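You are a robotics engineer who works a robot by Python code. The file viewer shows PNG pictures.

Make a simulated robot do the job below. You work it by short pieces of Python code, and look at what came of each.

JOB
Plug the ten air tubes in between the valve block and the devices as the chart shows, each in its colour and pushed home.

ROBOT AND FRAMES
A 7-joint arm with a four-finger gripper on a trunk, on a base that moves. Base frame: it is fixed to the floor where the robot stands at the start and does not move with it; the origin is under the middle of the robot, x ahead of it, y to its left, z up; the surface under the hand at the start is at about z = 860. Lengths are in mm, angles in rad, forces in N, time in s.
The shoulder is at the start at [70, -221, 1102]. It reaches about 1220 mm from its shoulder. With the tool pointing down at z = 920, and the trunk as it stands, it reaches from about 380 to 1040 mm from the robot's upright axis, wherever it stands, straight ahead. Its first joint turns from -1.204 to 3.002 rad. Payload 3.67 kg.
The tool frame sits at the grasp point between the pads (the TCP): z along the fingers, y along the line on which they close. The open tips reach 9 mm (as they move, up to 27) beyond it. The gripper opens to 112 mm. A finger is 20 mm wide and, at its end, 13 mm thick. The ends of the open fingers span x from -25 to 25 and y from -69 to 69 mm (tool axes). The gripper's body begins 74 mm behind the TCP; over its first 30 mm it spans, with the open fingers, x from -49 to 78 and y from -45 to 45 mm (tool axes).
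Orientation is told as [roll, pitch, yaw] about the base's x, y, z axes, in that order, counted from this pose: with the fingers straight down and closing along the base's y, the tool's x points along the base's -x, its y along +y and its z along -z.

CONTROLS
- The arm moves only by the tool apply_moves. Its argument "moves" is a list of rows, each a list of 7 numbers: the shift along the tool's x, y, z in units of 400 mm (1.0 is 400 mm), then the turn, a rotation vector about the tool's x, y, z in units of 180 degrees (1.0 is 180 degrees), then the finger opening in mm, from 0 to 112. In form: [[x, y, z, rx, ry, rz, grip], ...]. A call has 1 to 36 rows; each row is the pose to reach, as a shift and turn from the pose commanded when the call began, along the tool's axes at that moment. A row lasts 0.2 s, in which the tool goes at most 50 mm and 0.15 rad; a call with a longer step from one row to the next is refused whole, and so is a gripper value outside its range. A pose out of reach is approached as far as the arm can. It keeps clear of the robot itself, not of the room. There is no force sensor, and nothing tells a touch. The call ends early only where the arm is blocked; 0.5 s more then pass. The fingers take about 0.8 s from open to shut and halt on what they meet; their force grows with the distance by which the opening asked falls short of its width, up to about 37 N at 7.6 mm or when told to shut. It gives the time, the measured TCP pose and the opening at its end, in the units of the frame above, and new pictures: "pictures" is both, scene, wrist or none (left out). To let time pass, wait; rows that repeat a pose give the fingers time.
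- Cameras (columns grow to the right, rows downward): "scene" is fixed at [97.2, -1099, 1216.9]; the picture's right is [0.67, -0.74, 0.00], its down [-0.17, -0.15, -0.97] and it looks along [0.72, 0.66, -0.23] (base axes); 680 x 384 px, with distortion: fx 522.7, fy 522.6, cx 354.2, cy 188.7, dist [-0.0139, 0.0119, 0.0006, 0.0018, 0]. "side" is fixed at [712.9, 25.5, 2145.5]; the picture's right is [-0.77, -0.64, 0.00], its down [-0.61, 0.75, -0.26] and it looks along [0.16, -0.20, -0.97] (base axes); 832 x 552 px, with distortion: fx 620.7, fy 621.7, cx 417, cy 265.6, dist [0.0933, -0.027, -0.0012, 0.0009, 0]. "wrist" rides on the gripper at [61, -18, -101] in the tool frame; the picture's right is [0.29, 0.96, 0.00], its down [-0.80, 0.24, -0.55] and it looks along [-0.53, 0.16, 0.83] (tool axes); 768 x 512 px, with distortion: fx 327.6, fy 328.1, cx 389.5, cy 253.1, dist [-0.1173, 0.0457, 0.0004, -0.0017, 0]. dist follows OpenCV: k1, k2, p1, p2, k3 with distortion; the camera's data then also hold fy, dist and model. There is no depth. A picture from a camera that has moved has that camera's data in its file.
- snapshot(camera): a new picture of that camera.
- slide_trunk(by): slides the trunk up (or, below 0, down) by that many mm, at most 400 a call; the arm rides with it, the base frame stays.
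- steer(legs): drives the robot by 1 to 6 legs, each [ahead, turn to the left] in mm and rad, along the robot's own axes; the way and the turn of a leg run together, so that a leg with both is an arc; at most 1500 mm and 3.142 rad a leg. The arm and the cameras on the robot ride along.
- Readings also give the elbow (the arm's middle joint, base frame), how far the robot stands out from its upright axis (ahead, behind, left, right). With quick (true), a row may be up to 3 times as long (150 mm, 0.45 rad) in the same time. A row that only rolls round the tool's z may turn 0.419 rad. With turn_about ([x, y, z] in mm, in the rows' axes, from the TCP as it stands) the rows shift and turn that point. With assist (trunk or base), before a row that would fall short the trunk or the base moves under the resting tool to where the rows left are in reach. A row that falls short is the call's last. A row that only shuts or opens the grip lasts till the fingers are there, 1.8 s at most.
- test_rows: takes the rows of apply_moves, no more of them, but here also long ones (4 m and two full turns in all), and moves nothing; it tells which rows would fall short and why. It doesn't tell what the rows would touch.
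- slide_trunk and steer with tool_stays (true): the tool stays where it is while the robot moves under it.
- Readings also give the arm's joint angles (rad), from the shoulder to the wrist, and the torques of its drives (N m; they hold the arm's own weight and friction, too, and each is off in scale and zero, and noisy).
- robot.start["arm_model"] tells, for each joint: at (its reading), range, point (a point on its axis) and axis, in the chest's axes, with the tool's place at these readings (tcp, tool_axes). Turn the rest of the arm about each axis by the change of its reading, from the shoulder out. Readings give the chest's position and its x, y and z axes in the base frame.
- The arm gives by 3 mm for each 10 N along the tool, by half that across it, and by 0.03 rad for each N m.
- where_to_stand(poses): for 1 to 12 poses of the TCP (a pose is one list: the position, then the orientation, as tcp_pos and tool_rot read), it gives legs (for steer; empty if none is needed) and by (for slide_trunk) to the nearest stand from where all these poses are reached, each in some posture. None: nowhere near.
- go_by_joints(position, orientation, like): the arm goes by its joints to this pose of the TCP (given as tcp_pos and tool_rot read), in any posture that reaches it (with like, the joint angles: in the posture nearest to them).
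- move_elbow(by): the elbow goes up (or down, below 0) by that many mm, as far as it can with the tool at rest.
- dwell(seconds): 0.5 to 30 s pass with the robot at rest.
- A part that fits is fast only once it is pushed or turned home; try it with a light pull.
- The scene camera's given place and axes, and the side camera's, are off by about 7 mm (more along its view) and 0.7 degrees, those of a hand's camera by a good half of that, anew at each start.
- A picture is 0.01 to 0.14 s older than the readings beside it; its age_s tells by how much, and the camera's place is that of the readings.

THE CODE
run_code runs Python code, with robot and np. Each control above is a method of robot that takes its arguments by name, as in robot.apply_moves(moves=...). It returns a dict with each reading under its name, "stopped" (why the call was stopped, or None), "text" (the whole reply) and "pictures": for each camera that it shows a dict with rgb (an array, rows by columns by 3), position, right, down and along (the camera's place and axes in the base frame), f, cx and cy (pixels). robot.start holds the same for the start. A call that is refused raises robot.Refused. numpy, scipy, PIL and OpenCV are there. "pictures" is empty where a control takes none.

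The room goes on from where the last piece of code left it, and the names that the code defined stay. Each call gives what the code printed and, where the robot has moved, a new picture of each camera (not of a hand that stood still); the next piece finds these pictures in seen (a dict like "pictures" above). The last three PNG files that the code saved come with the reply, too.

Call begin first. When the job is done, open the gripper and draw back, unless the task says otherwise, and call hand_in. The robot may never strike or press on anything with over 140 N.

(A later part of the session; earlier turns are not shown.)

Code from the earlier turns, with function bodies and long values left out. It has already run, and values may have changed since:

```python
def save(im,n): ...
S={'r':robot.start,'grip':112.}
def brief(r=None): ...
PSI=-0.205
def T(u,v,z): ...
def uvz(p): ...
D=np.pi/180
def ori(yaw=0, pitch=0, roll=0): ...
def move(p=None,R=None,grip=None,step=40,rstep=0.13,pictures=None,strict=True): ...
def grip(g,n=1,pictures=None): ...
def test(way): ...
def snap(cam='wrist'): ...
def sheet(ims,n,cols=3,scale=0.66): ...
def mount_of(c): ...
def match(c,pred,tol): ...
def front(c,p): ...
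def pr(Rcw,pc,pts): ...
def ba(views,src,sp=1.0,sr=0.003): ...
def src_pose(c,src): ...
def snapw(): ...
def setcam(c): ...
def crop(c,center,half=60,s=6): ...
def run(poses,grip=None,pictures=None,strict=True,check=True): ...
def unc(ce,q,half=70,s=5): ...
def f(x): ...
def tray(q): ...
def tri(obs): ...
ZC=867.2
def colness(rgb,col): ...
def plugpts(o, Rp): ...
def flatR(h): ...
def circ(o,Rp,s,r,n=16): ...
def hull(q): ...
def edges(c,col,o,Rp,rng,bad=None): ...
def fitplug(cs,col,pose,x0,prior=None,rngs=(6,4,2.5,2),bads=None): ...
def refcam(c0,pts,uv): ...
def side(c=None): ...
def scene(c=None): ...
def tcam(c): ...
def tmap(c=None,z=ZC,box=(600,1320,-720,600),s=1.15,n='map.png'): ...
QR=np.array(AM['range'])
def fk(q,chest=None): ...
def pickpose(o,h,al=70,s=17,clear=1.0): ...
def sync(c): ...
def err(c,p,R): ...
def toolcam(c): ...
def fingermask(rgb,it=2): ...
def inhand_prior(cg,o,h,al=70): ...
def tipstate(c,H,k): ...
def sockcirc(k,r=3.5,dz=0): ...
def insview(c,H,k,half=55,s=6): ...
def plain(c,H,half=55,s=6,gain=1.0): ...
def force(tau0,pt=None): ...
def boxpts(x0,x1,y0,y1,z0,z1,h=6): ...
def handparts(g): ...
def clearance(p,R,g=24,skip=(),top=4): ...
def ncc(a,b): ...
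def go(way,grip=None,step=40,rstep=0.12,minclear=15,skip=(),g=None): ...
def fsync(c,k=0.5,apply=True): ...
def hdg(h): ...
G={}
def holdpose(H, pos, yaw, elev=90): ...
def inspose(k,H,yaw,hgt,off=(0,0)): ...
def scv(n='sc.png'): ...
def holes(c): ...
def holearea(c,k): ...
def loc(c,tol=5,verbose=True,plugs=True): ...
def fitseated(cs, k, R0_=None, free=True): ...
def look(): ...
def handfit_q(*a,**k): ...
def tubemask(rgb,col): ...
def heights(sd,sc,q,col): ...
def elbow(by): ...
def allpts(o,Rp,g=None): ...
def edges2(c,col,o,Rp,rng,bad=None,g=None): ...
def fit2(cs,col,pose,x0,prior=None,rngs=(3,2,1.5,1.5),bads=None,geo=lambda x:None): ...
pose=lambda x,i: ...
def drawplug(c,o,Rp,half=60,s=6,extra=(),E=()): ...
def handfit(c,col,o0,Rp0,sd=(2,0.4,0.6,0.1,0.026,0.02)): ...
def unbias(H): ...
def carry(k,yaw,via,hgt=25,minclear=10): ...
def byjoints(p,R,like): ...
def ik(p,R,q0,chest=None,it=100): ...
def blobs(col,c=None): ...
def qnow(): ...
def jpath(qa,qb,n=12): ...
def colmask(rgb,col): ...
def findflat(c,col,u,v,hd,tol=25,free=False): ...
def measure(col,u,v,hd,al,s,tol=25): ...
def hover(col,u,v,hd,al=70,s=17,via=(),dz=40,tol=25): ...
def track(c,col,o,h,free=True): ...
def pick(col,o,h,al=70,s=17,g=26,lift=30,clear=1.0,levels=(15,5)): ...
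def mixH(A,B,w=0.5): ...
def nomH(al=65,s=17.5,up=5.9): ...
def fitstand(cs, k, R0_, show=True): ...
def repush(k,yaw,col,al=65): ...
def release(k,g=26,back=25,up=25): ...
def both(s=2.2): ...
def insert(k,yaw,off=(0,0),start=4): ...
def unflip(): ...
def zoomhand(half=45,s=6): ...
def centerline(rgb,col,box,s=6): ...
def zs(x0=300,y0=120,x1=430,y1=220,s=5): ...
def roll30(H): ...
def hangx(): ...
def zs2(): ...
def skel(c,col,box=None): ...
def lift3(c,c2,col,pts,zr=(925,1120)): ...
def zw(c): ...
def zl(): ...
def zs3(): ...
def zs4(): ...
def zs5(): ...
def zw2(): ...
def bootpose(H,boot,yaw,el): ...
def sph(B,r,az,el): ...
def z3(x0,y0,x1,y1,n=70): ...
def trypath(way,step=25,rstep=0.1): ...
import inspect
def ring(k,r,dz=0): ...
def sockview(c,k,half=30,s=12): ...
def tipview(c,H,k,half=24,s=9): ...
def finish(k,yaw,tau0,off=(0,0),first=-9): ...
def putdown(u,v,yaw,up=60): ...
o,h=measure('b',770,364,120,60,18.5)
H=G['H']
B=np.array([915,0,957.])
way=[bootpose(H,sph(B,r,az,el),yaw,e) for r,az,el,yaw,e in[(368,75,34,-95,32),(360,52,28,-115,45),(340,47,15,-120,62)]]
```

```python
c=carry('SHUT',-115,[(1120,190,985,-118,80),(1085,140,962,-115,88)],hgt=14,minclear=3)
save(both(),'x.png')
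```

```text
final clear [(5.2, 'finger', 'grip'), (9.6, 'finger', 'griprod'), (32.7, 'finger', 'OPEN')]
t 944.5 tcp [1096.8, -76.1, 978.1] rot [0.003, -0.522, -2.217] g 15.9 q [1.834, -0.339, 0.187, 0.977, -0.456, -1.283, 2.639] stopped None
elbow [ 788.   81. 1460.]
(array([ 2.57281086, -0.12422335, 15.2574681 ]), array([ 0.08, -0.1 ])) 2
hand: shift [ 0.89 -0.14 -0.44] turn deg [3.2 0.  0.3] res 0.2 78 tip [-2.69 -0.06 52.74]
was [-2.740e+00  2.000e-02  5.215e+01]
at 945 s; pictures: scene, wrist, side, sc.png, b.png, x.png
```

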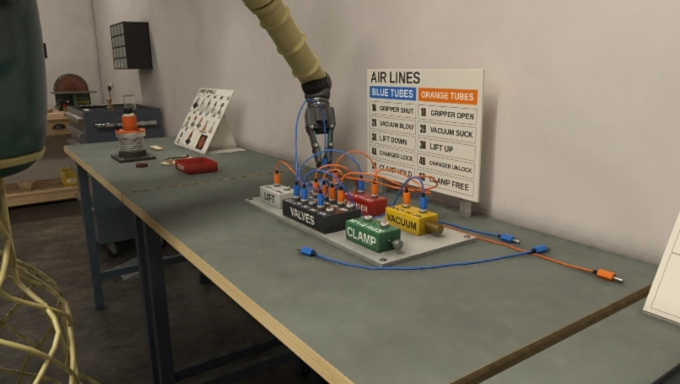

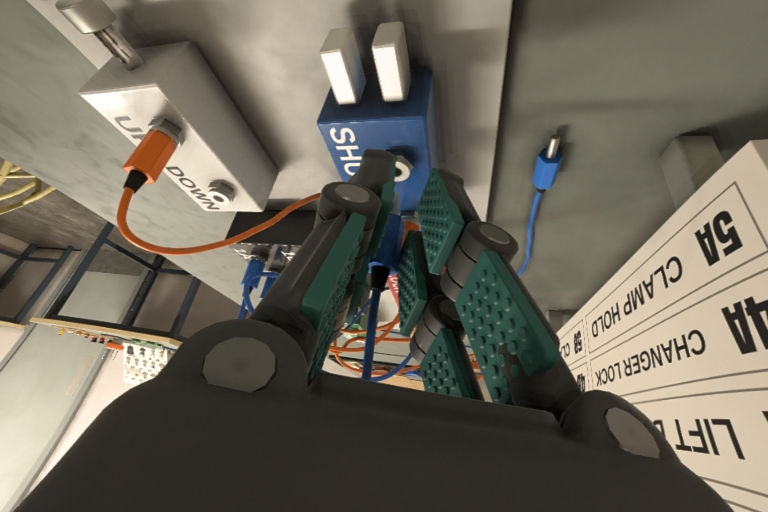

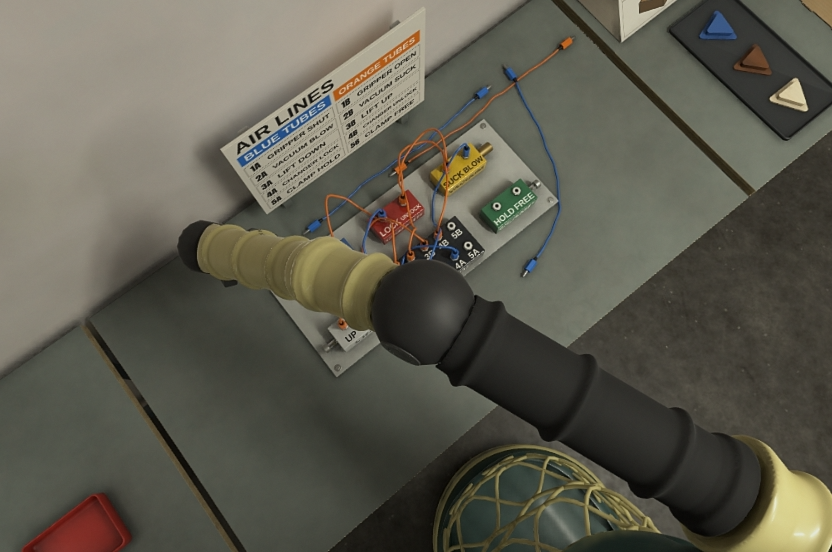

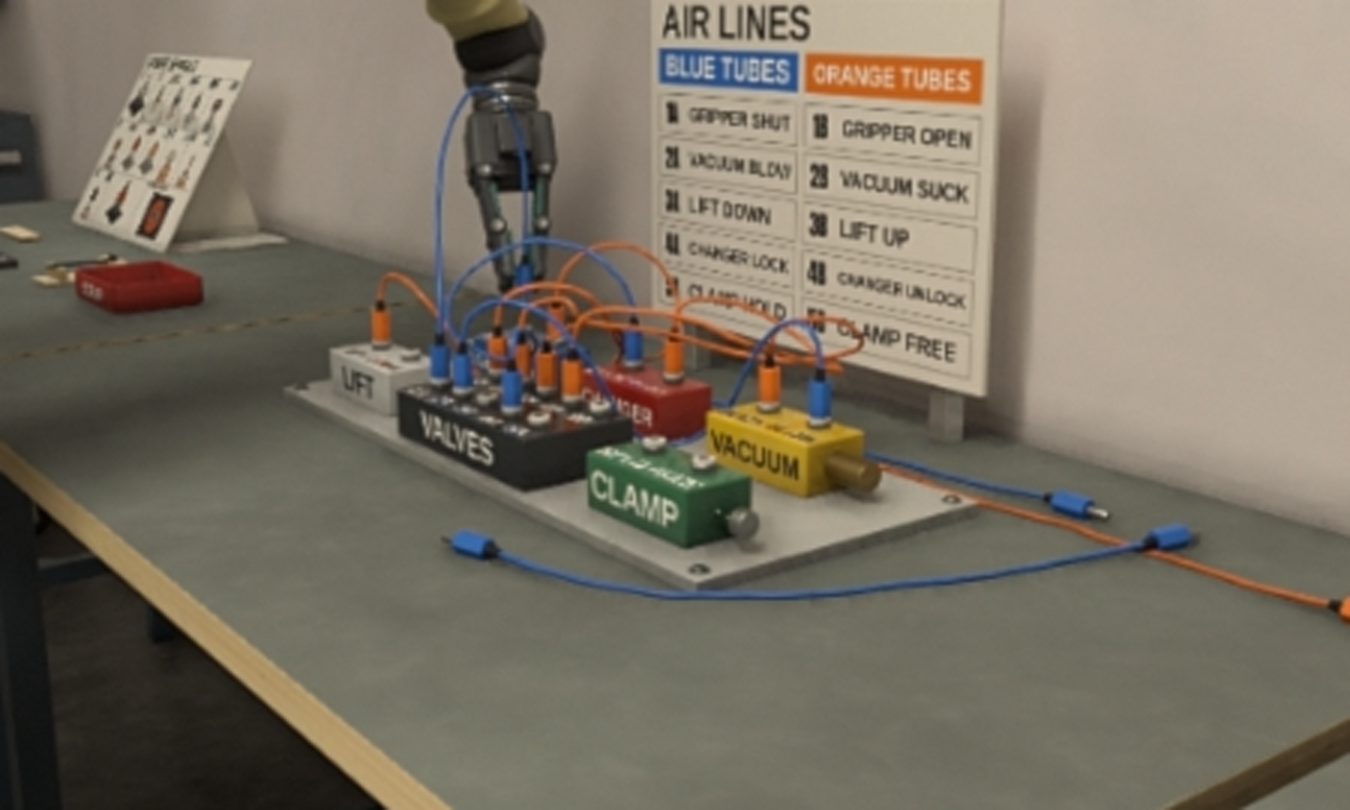

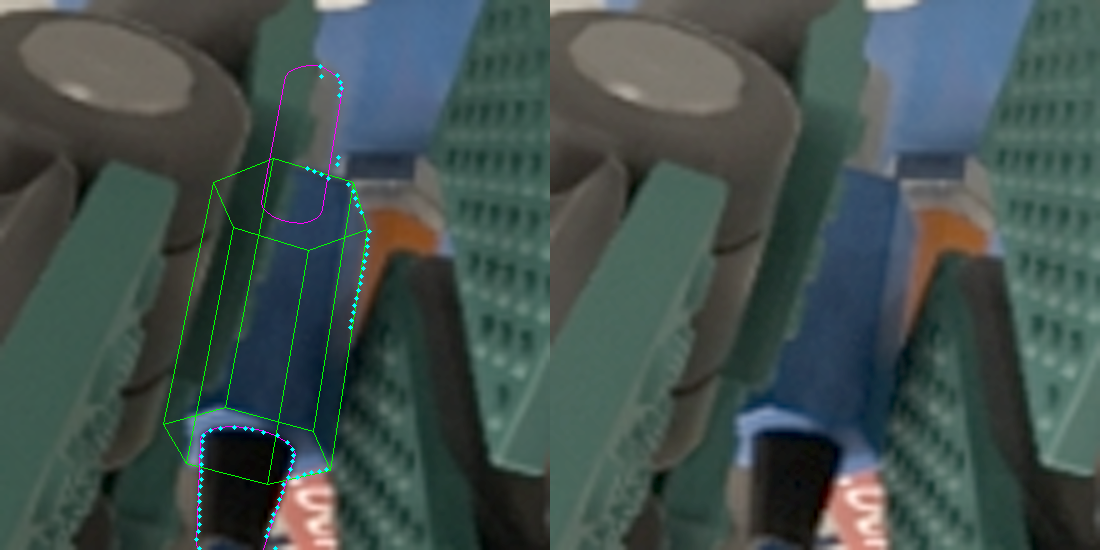

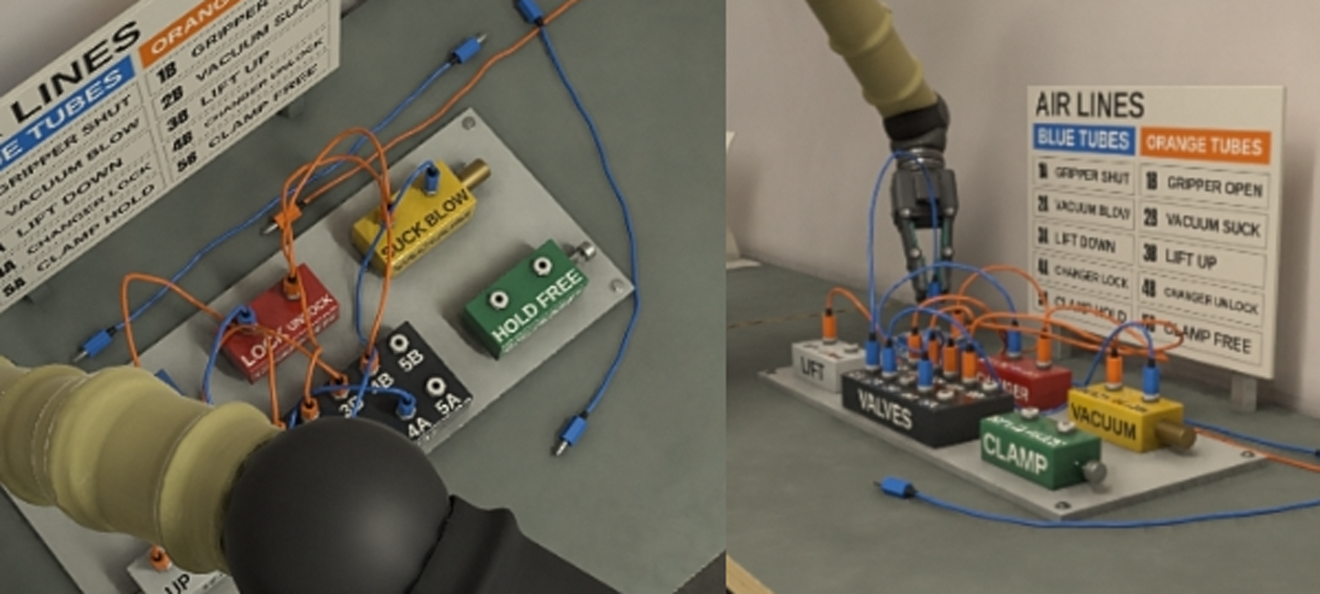

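```python
G['H']=mixH(G['H'],G['H3'],0.4);H=G['H'];k='SHUT'
def centre(k,yaw,hg=3,n=4):
    H=G['H'];p,R=inspose(k,H,yaw,0);ims=[]
    c=look();fsync(c,0.7);print(list(c['m']),c['used']);ims.append(sockview(c,k,24,9))
    for i in range(n):
        move(p+[0,0,hg],R,step=6);c=look();ts=tipstate(c,H,k);print(ts[0].round(2),ts[1],list(c['m']),c['used']);fsync(c,0.5)
        if i>0 and np.linalg.norm(ts[0][:2])<0.55: break
    ims.append(sockview(c,k,24,9));sheet(ims,'a.png',2,1.2)
    return np.array(S['r']['joint torques'])
tau0=centre('SHUT',-115)
```

```text
['DOWN'] ['UP']
[-0.19  0.35  2.76] [-0.01  0.03] [] ['UP']
[0.05 0.24 2.88] [0.03 0.09] [] ['UP']
at 946 s; pictures: scene, wrist, side, a.png
```

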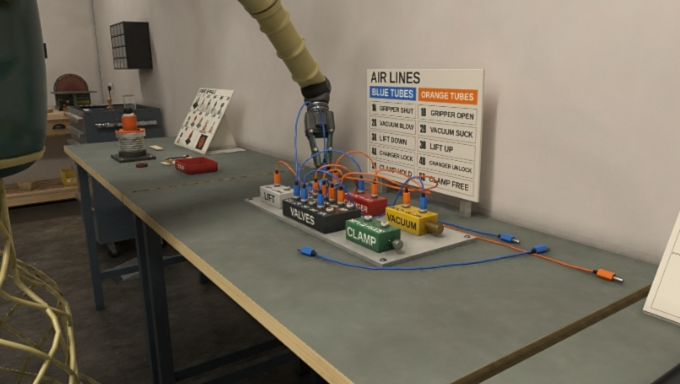

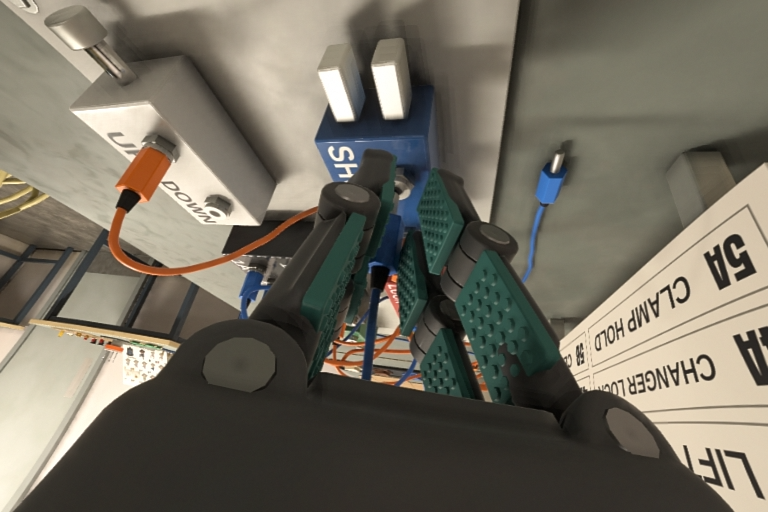

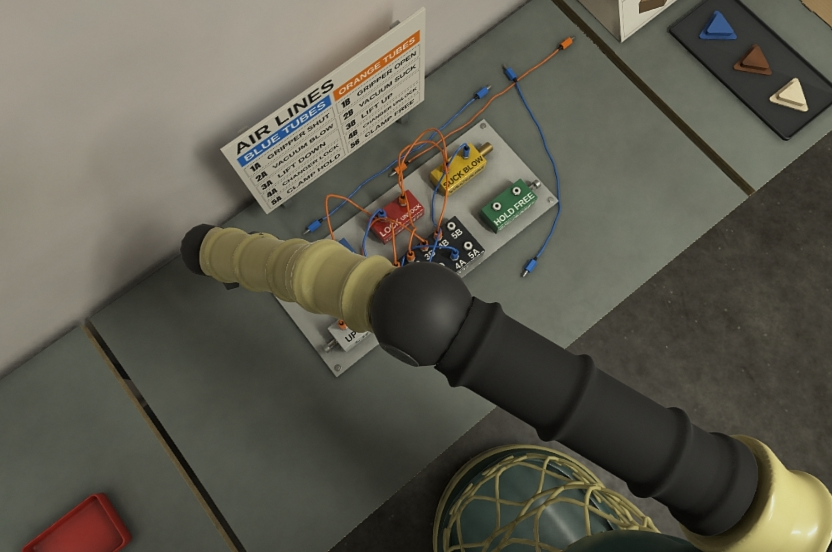

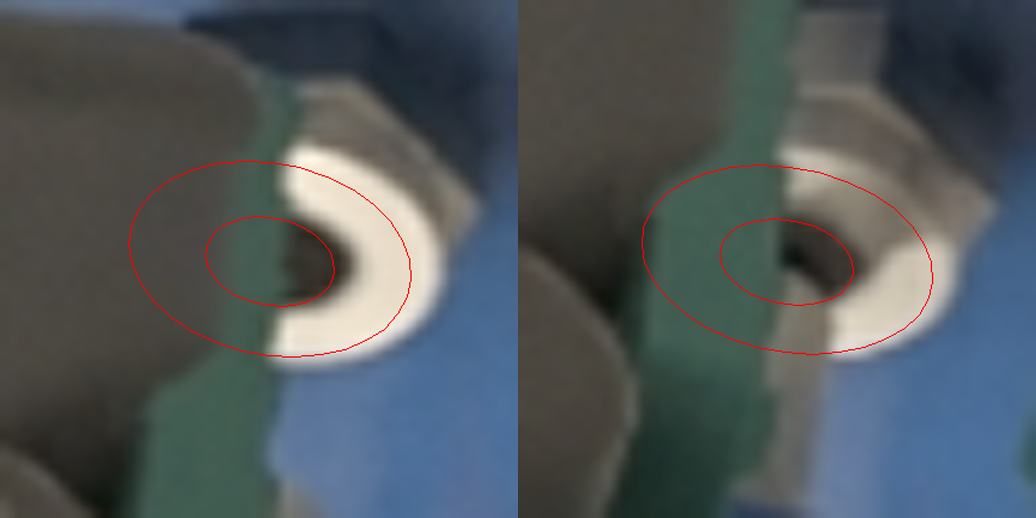

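```python
def enter(k,yaw,tau0,off=(0,0)):
    H=G['H'];p,R=inspose(k,H,yaw,0,off);ims=[]
    for hg in(0,-2.5,-5):
        move(p+[0,0,hg],R,step=2,strict=False);c=look();ts=tipstate(c,H,k);F=force(tau0);print(hg,ts[0].round(2),c['n'],F);ims.append(sockview(c,k,24,9))
    sheet(ims,'c.png',3,1)
    if ts[0][2]<-2.6 and F[2]<6: return True
    move(p+[0,0,4],R,step=3,strict=False);print('not in');return False
off=tuple(uvz(0.25*look()['right'])[:2])
ok=enter('SHUT',-115,tau0,off) and finish('SHUT',-115,tau0,off)
if ok:
    c=release('SHUT',26,25,25);sheet([G['seat']],'b.png',1,1)
```

```text
0 [-0.55  0.9   0.14] 1 [0.3 0.3 0.1]
-2.5 [-0.76 -0.25 -2.79] 1 [-0.2 -0.8  1. ]
-5 [-0.19 -0.24 -4.5 ] 1 [ 1.2 -2.3  2.4]
-9 tip [ 0.28  0.06 -8.09] refit [ 0.5   0.21 -8.37] F [ 0.6 -3.   3.4] w 15.9 n 1
-24 tip [  0.34   0.15 -16.12] refit [  0.    -0.09 -16.47] F [-3.  -6.9 16.6] w 15.9 n 1
-13.5 tip [ 7.000e-02 -1.000e-02 -1.618e+01] refit [ -0.25   0.06 -16.51] F [ 5.  -1.5 -6.2] w 15.9 n 1
-23 tip [  0.36   0.1  -16.13] refit [  0.02  -0.03 -16.49] F [-4.1 -6.1 14.9] w 15.9 n 1
SHUT HOME
SHUT offset [-0.06 -0.07 -0.48] roll 21.2 tilt [-0.2  0.6] res 0.26 92
at 957 s; pictures: scene, wrist, side, c.png, a.png, b.png
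```

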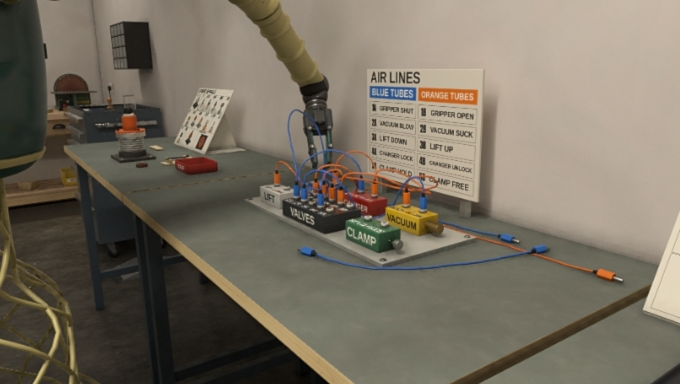

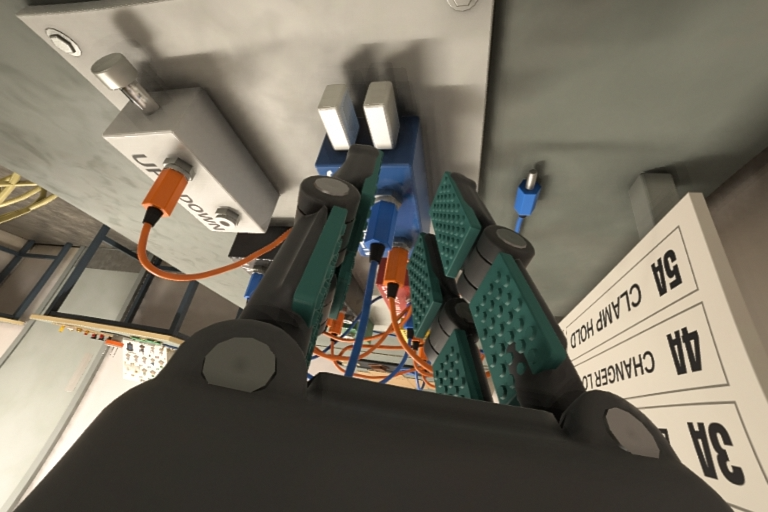

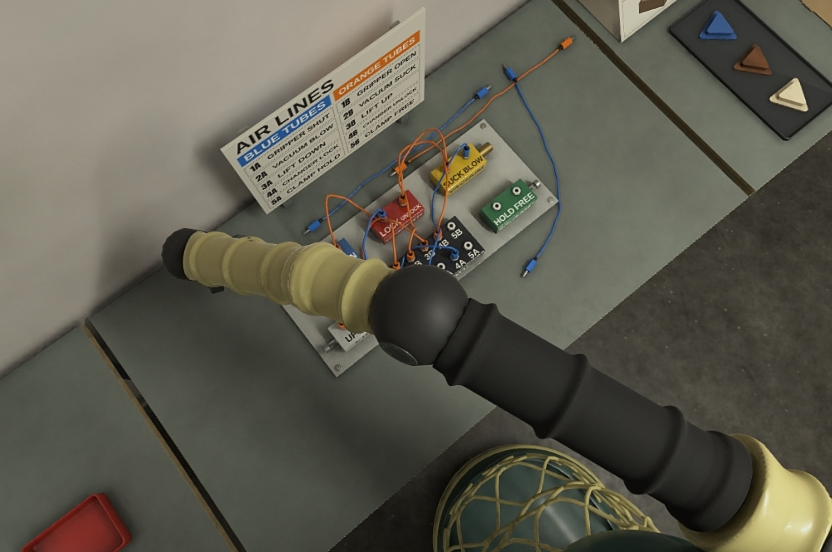

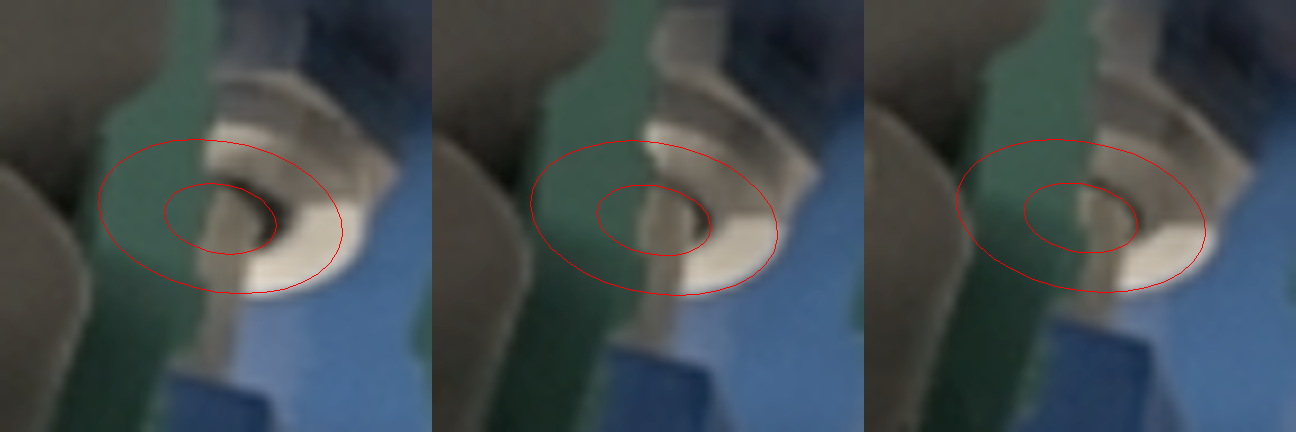

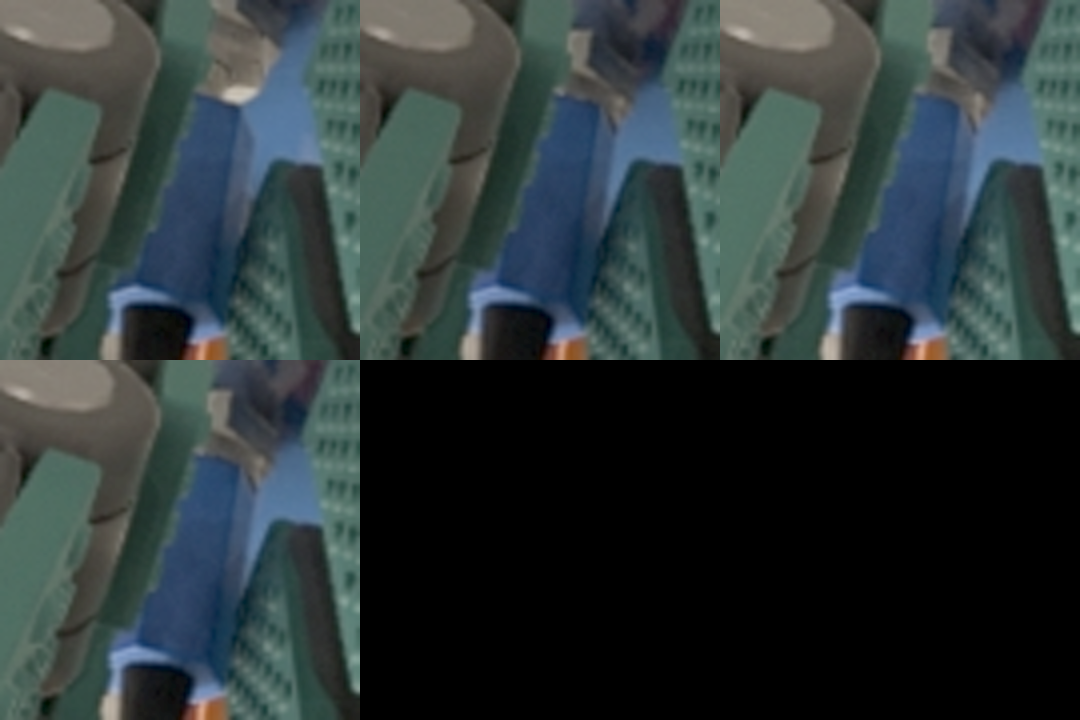

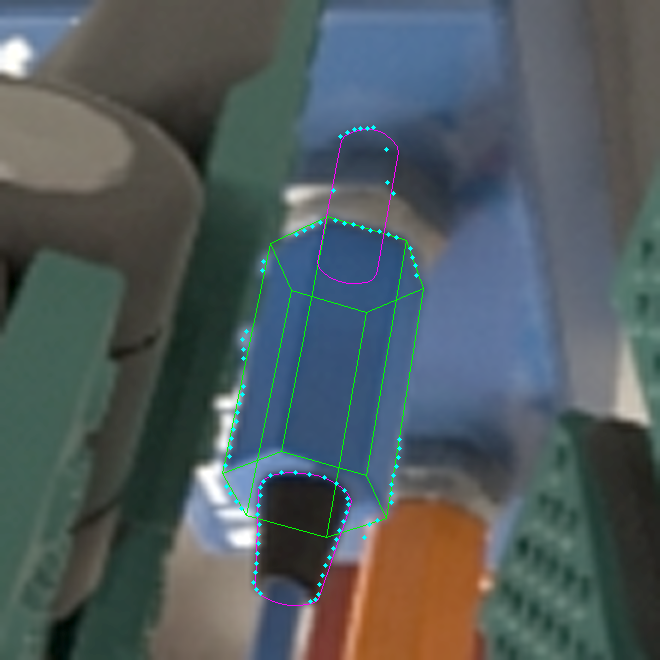

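```python
move(S['p']+T(10,60,25),step=15)
way=[(T(1050,320,1080),ori(-100,-10)),(T(850,330,1150),ori(-60,0)),(T(740,200,1150),ori(-30,0)),(T(730,-100,1120),ori(-30,10))]
print(trypath(way));go(way,grip=44);brief();print('elbow',uvz(S['r']['elbow']).round())
blobs('b');save(both(),'x.png')
```

```text
every row is in reach
t 963.8 tcp [695.1, -246.9, 1122.6] rot [-0.003, 0.18, -0.722] g 43.9 q [2.501, 0.668, 0.349, 2.351, -1.061, -0.768, 1.468] stopped None
elbow [ 589. -414. 1681.]
b [1171. -495.] axis 169 1103
b [1177. -415.] axis 95 1076
b [1166.   69.] axis 94 955
b [1076.   48.] axis 113 500
b [982.  46.] axis 90 177
b [970.  33.] axis 58 330
b [961.  13.] axis 87 230
b [ 923. -120.] axis 49 237
at 964 s; pictures: scene, wrist, side, x.png
```

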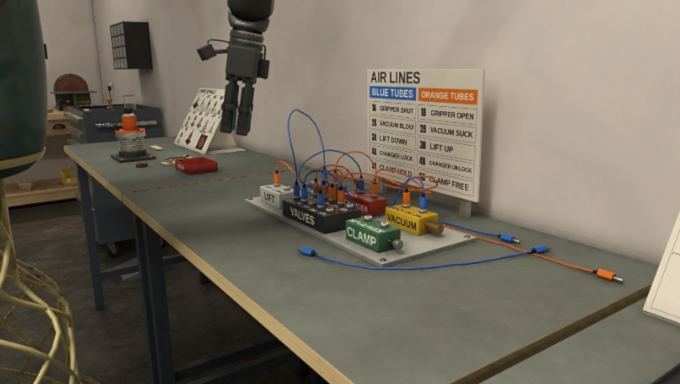

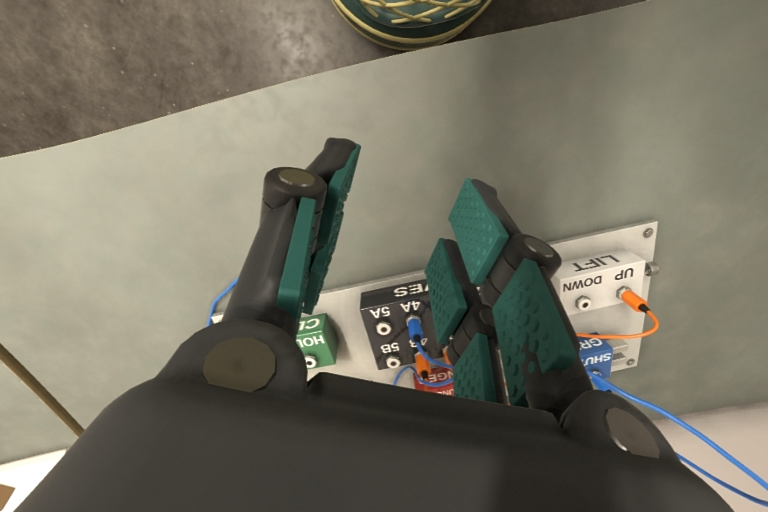

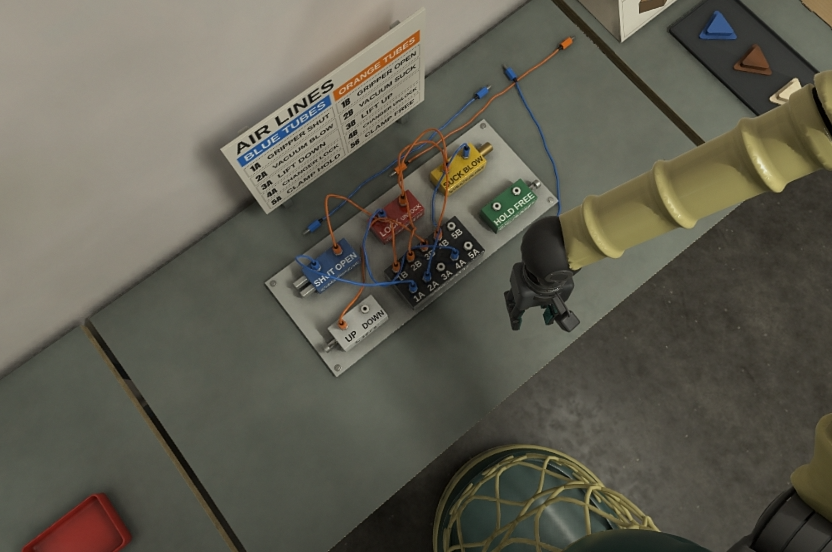

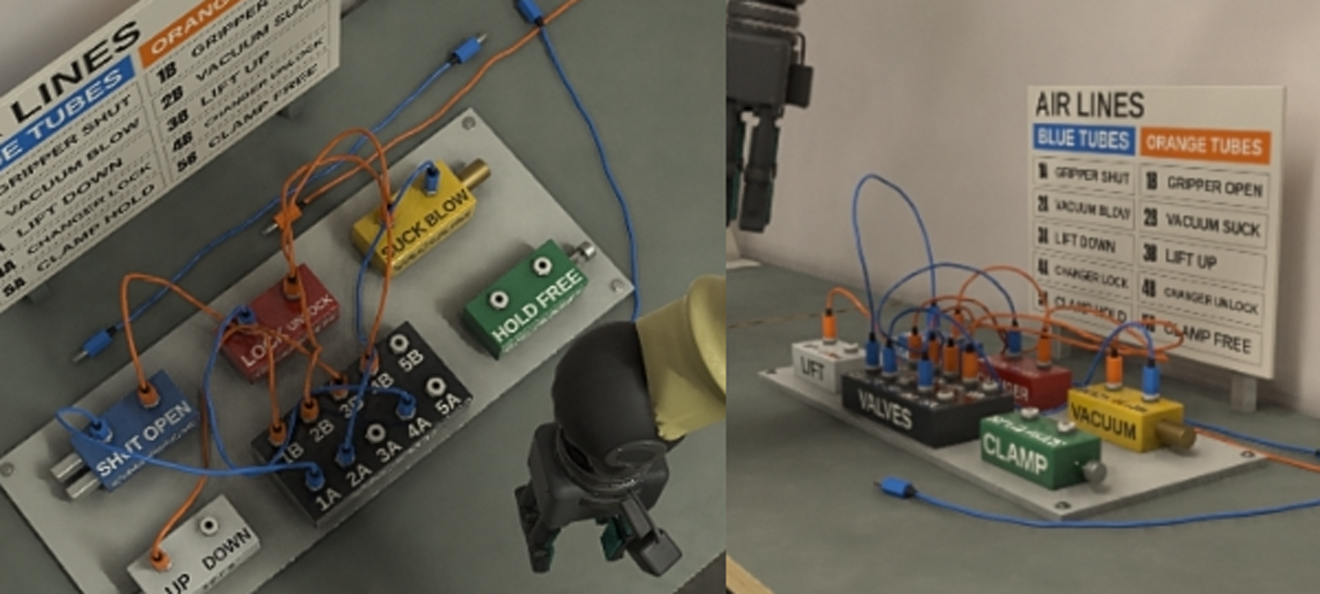

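```python
print(QR.round(2))
hd=-11;o_=T(1171,-495,ZC)+13*flatR(PSI+hd*D)[:,0];p,R=pickpose(o_,PSI+hd*D,55,19)
print(clearance(p,R,26,skip=['table']))
way=[(T(800,-400,1120),ori(40,5)),(T(1000,-520,1100),ori(120,20)),(p+[0,0,110],R),(p+[0,0,45],R)]
print(trypath(way))
```

```text
[[-1.15  2.97]
 [-0.4   2.57]
 [-2.57  2.57]
 [ 0.03  2.51]
 [-2.86  2.86]
 [-2.01  2.01]
 [-3.    3.  ]]
[(70.0, 'body', 'plate'), (76.3, 'knuckle', 'plate'), (88.1, 'finger', 'plate'), (89.8, 'finger', 'wall')]
every row is in reach
at 964 s; pictures: scene, wrist, side
```

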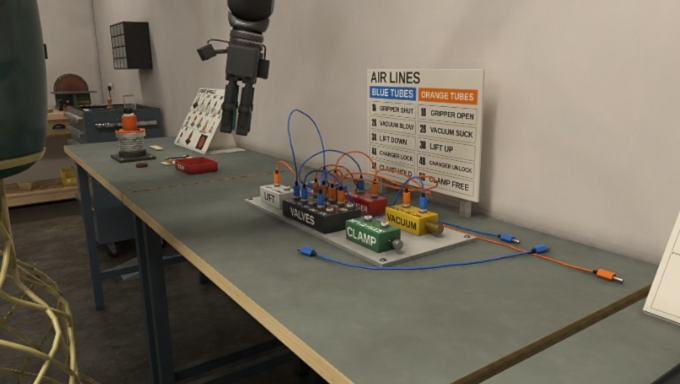

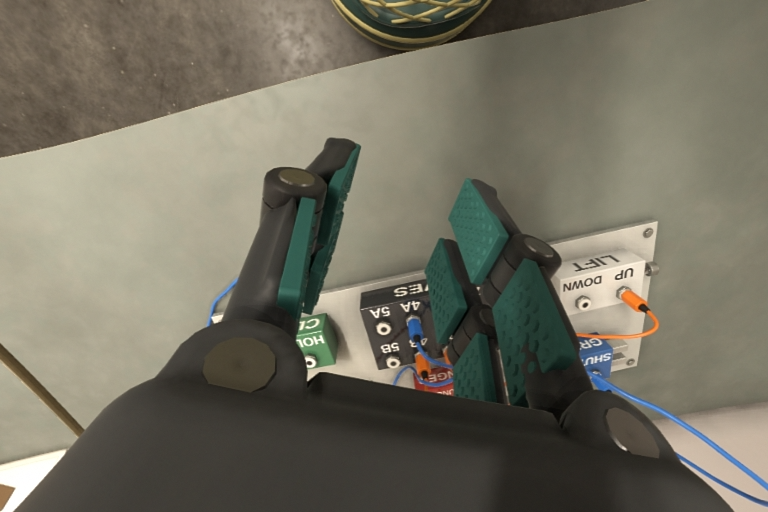

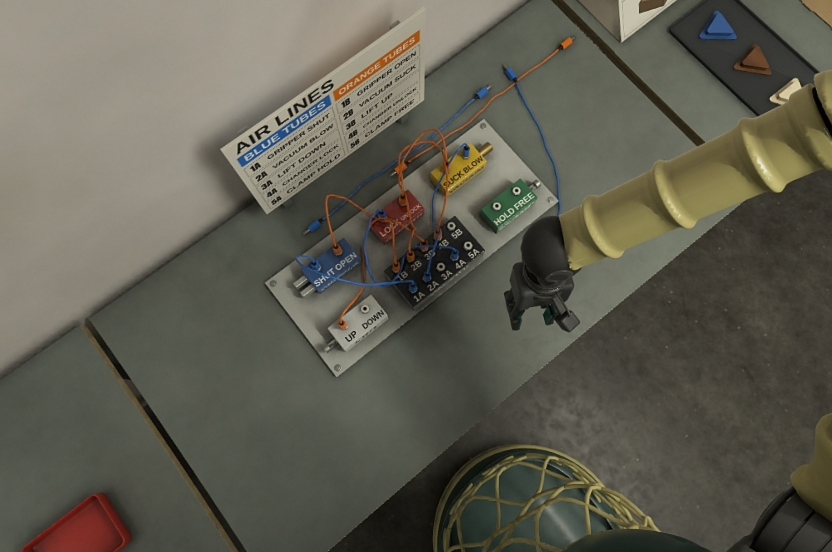

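```python
o,h=hover('b',1171,-495,-11,20,22,via=[(T(800,-400,1120),ori(40,5)),(T(1000,-520,1100),ori(120,5))],dz=45)
```

```text
t 971.5 tcp [1052.1, -724.3, 939.2] rot [0.001, 0.349, 2.746] g 43.9 q [1.712, 0.815, 0.721, 1.04, -1.168, -0.672, -2.833] stopped None
elbow [ 688. -462. 1389.]
plug front [1181.9 -496.   867.2] heading -7.5 res 0.16 148
  free fit: shift [-0.4 -0.1 -1.2] yaw,pitch,roll [ 0.2 -2.  -1.3] res 0.11
clear [(43.4, 'knuckle', 'table'), (60.5, 'cam', 'wall'), (78.0, 'finger', 'wall')]
at 972 s; pictures: scene, wrist, side, a.png
```

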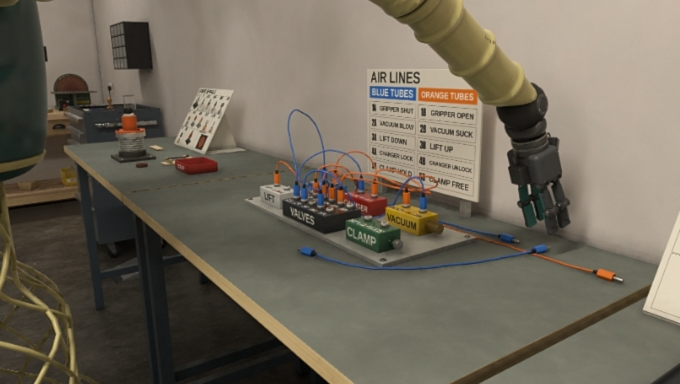

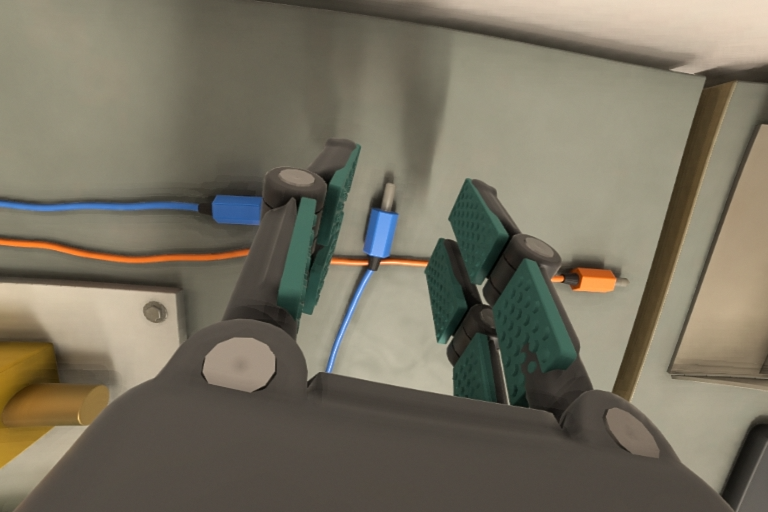

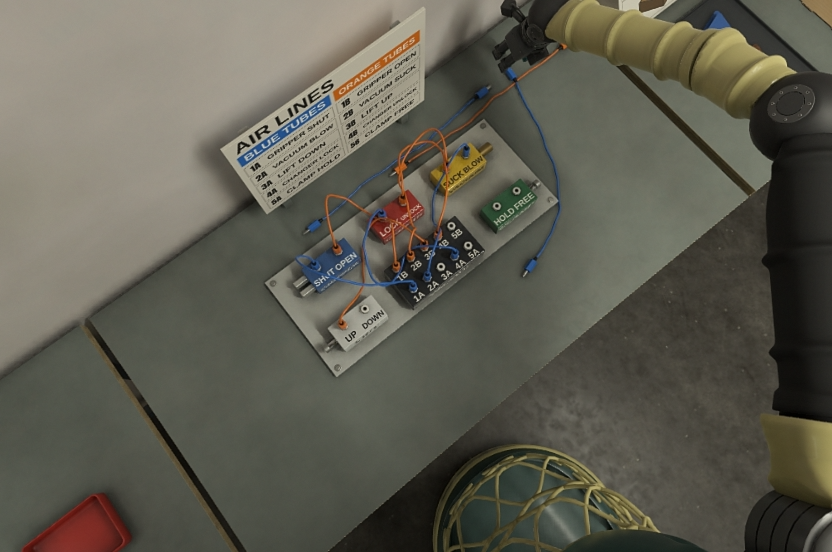

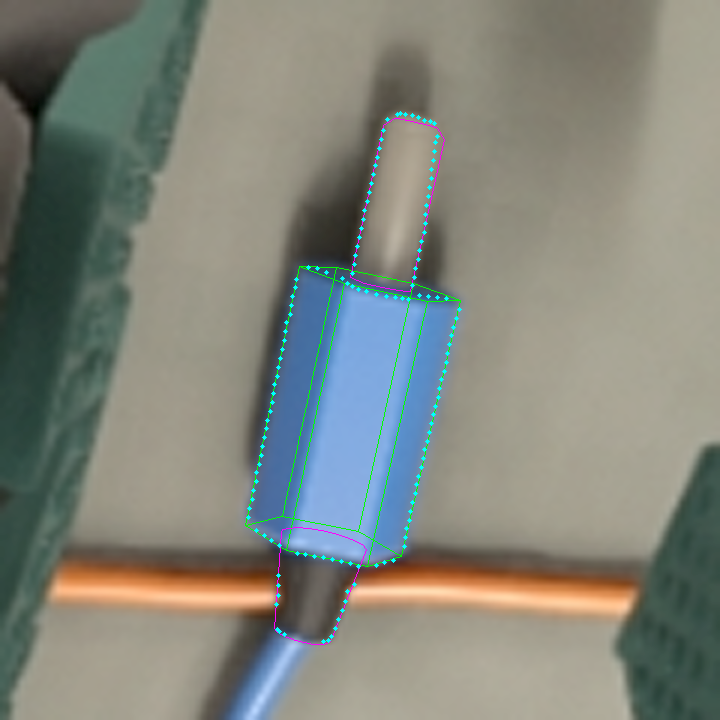

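```python
try:
    pick('b',o,h,20,20,g=28,lift=35,levels=(15,5))
except Exception as e: print('exc',repr(e))
brief();print(S['r']['gripper_width'],G['H0'])
```

```text
plug front [1182.1 -495.7  867.2] heading -7.5 res 0.13 n 164 | free dz 0.0 ypr [ 0.3 -2.  -0. ] res 0.11
 err (array([0.83, 0.47, 1.23]), array([ 0.0036,  0.004 , -0.0006]))
plug front [1182.9 -495.8  867.2] heading -7.6 res 0.13 n 173 | free dz 1.3 ypr [ 0.4 -2.5  3.5] res 0.10
 err (array([ 0.99,  0.47, -0.11]), array([-0.002 ,  0.0001, -0.0001]))
 err (array([-0.66,  0.7 ,  1.07]), array([-0.0025, -0.0008,  0.0014])) F [-0.5  1.1  0.9]
plug front [1182.2 -496.   867.2] heading -7.6 res 0.12 n 179 | free dz 1.5 ypr [ 0.3 -1.8  3. ] res 0.11
width 16.4
width 16.4
hand: shift [-0.34  0.1  -0.07] turn deg [ 1.9 -1.2 -0.9] res 0.14 90 tip [10.21  0.47 31.92]
t 976.9 tcp [1052.3, -724.8, 930.0] rot [-0.001, 0.351, 2.804] g 16.4 q [1.696, 0.82, 0.73, 1.033, -1.138, -0.656, -2.92] stopped None
16.4 (array([-4.7138623 ,  0.        , 27.18485751]), array([[ 0.93916082,  0.        ,  0.34347774],
       [ 0.        , -1.        ,  0.        ],
       [ 0.34347774,  0.        , -0.93916082]]))
at 977 s; pictures: scene, wrist, side, a.png
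```

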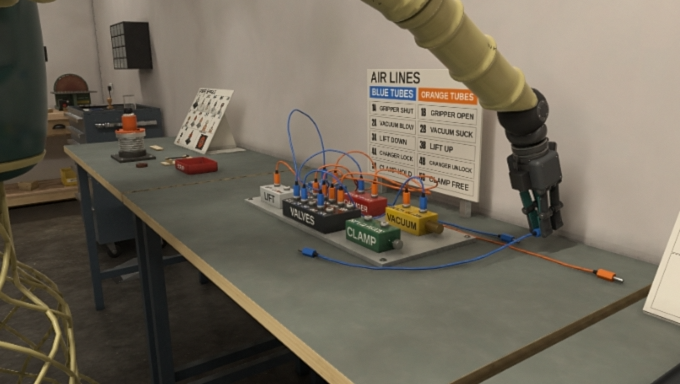

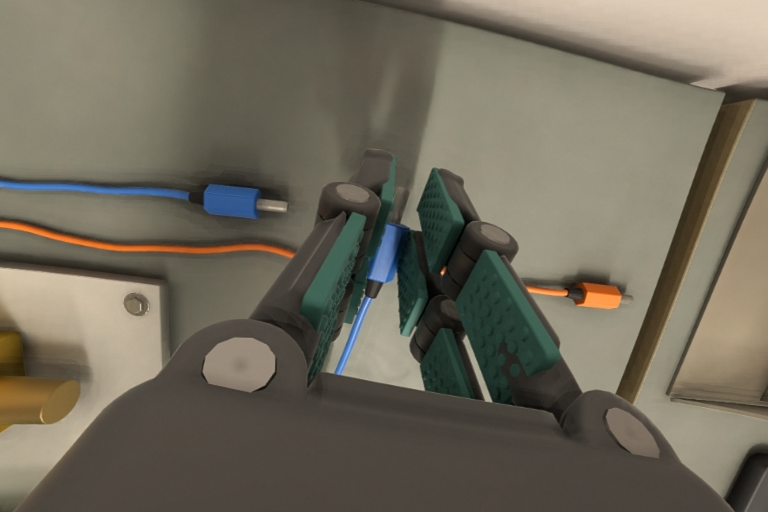

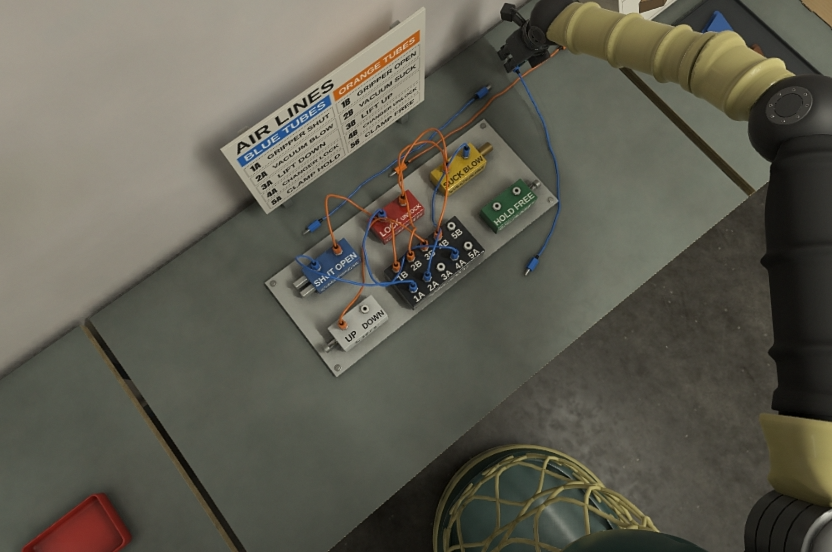

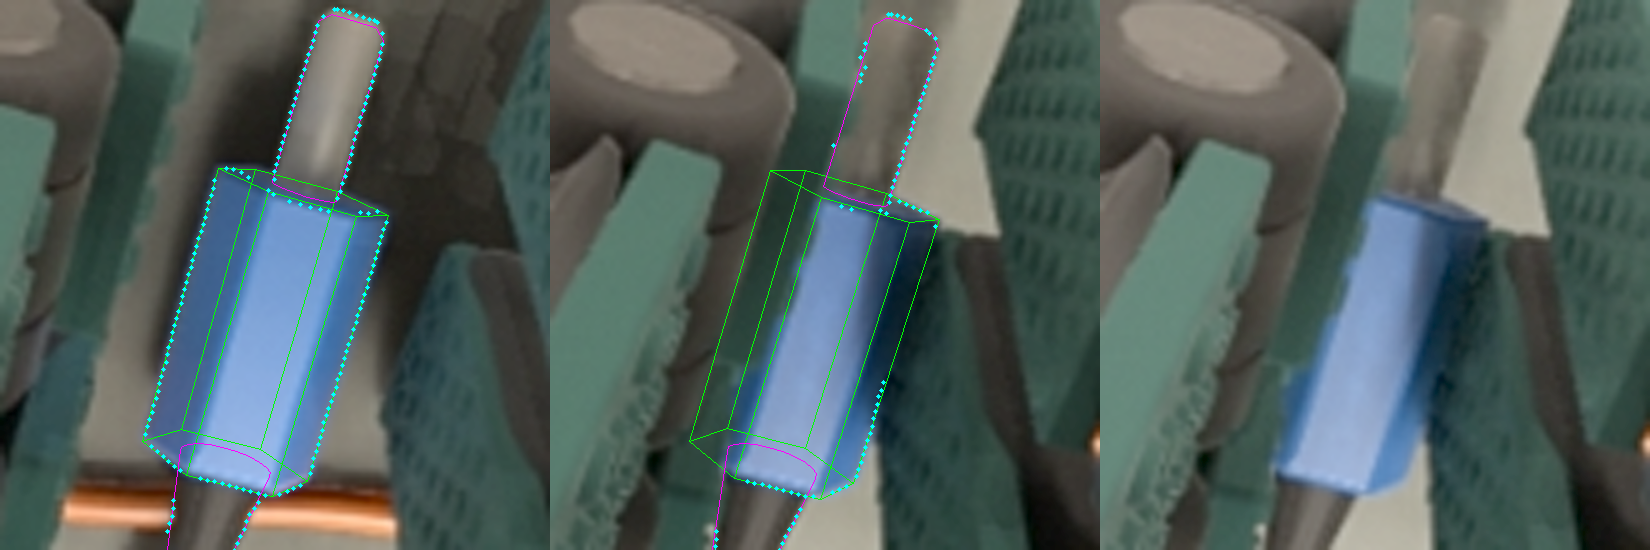

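```python
G['H']=G['H0'];H=G['H']
go([holdpose(H,T(*w[:3]),*w[3:]) for w in [(1140,-550,900,155,0),(1075,-595,880,138,0)]],step=15,rstep=0.06,minclear=5)
fsync(look(),0.7);putdown(1075,-595,138,up=80)
hd=115;way=[(T(900,-480,1100),ori(60,5)),(T(780,-330,1080),ori(-30,20))]
print(trypath(way));go(way,grip=44);brief();blobs('b');blobs('o');scv()
```

```text
[(2.7, 'finger', 'table'), (45.1, 'knuckle', 'table')]
every row is in reach
t 990.8 tcp [697.2, -482.7, 1079.2] rot [-0.005, 0.35, -0.729] g 43.6 q [2.559, 0.771, -0.061, 2.002, -0.717, -0.92, 0.695] stopped None
b [1176. -415.] axis 96 1089
b [1166.   69.] axis 93 1040
b [1104.  -58.] axis 76 212
b [1068. -590.] axis 141 1052
b [1051.   60.] axis 88 781
b [982.  46.] axis 90 163
b [965.  23.] axis 65 905
b [ 966. -101.] axis 90 324
b [930. -12.] axis 156 714
b [927. -49.] axis 134 466
b [ 924. -121.] axis 72 301
b [ 798. -219.] axis 101 1012
o [1179. -204.] axis 85 323
o [1178. -222.] axis 94 299
o [1148. -643.] axis 98 1119
o [1112. -251.] axis 150 620
o [1089. -233.] axis 14 536
o [1090.   64.] axis 93 283
o [1060. -214.] axis 124 331
o [1020.  -84.] axis 148 311
o [980.  -8.] axis 91 198
o [979. -46.] axis 64 225
o [965. 151.] axis 90 163
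o [954. 154.] axis 76 210
at 991 s; pictures: scene, wrist, side, sc.png
```

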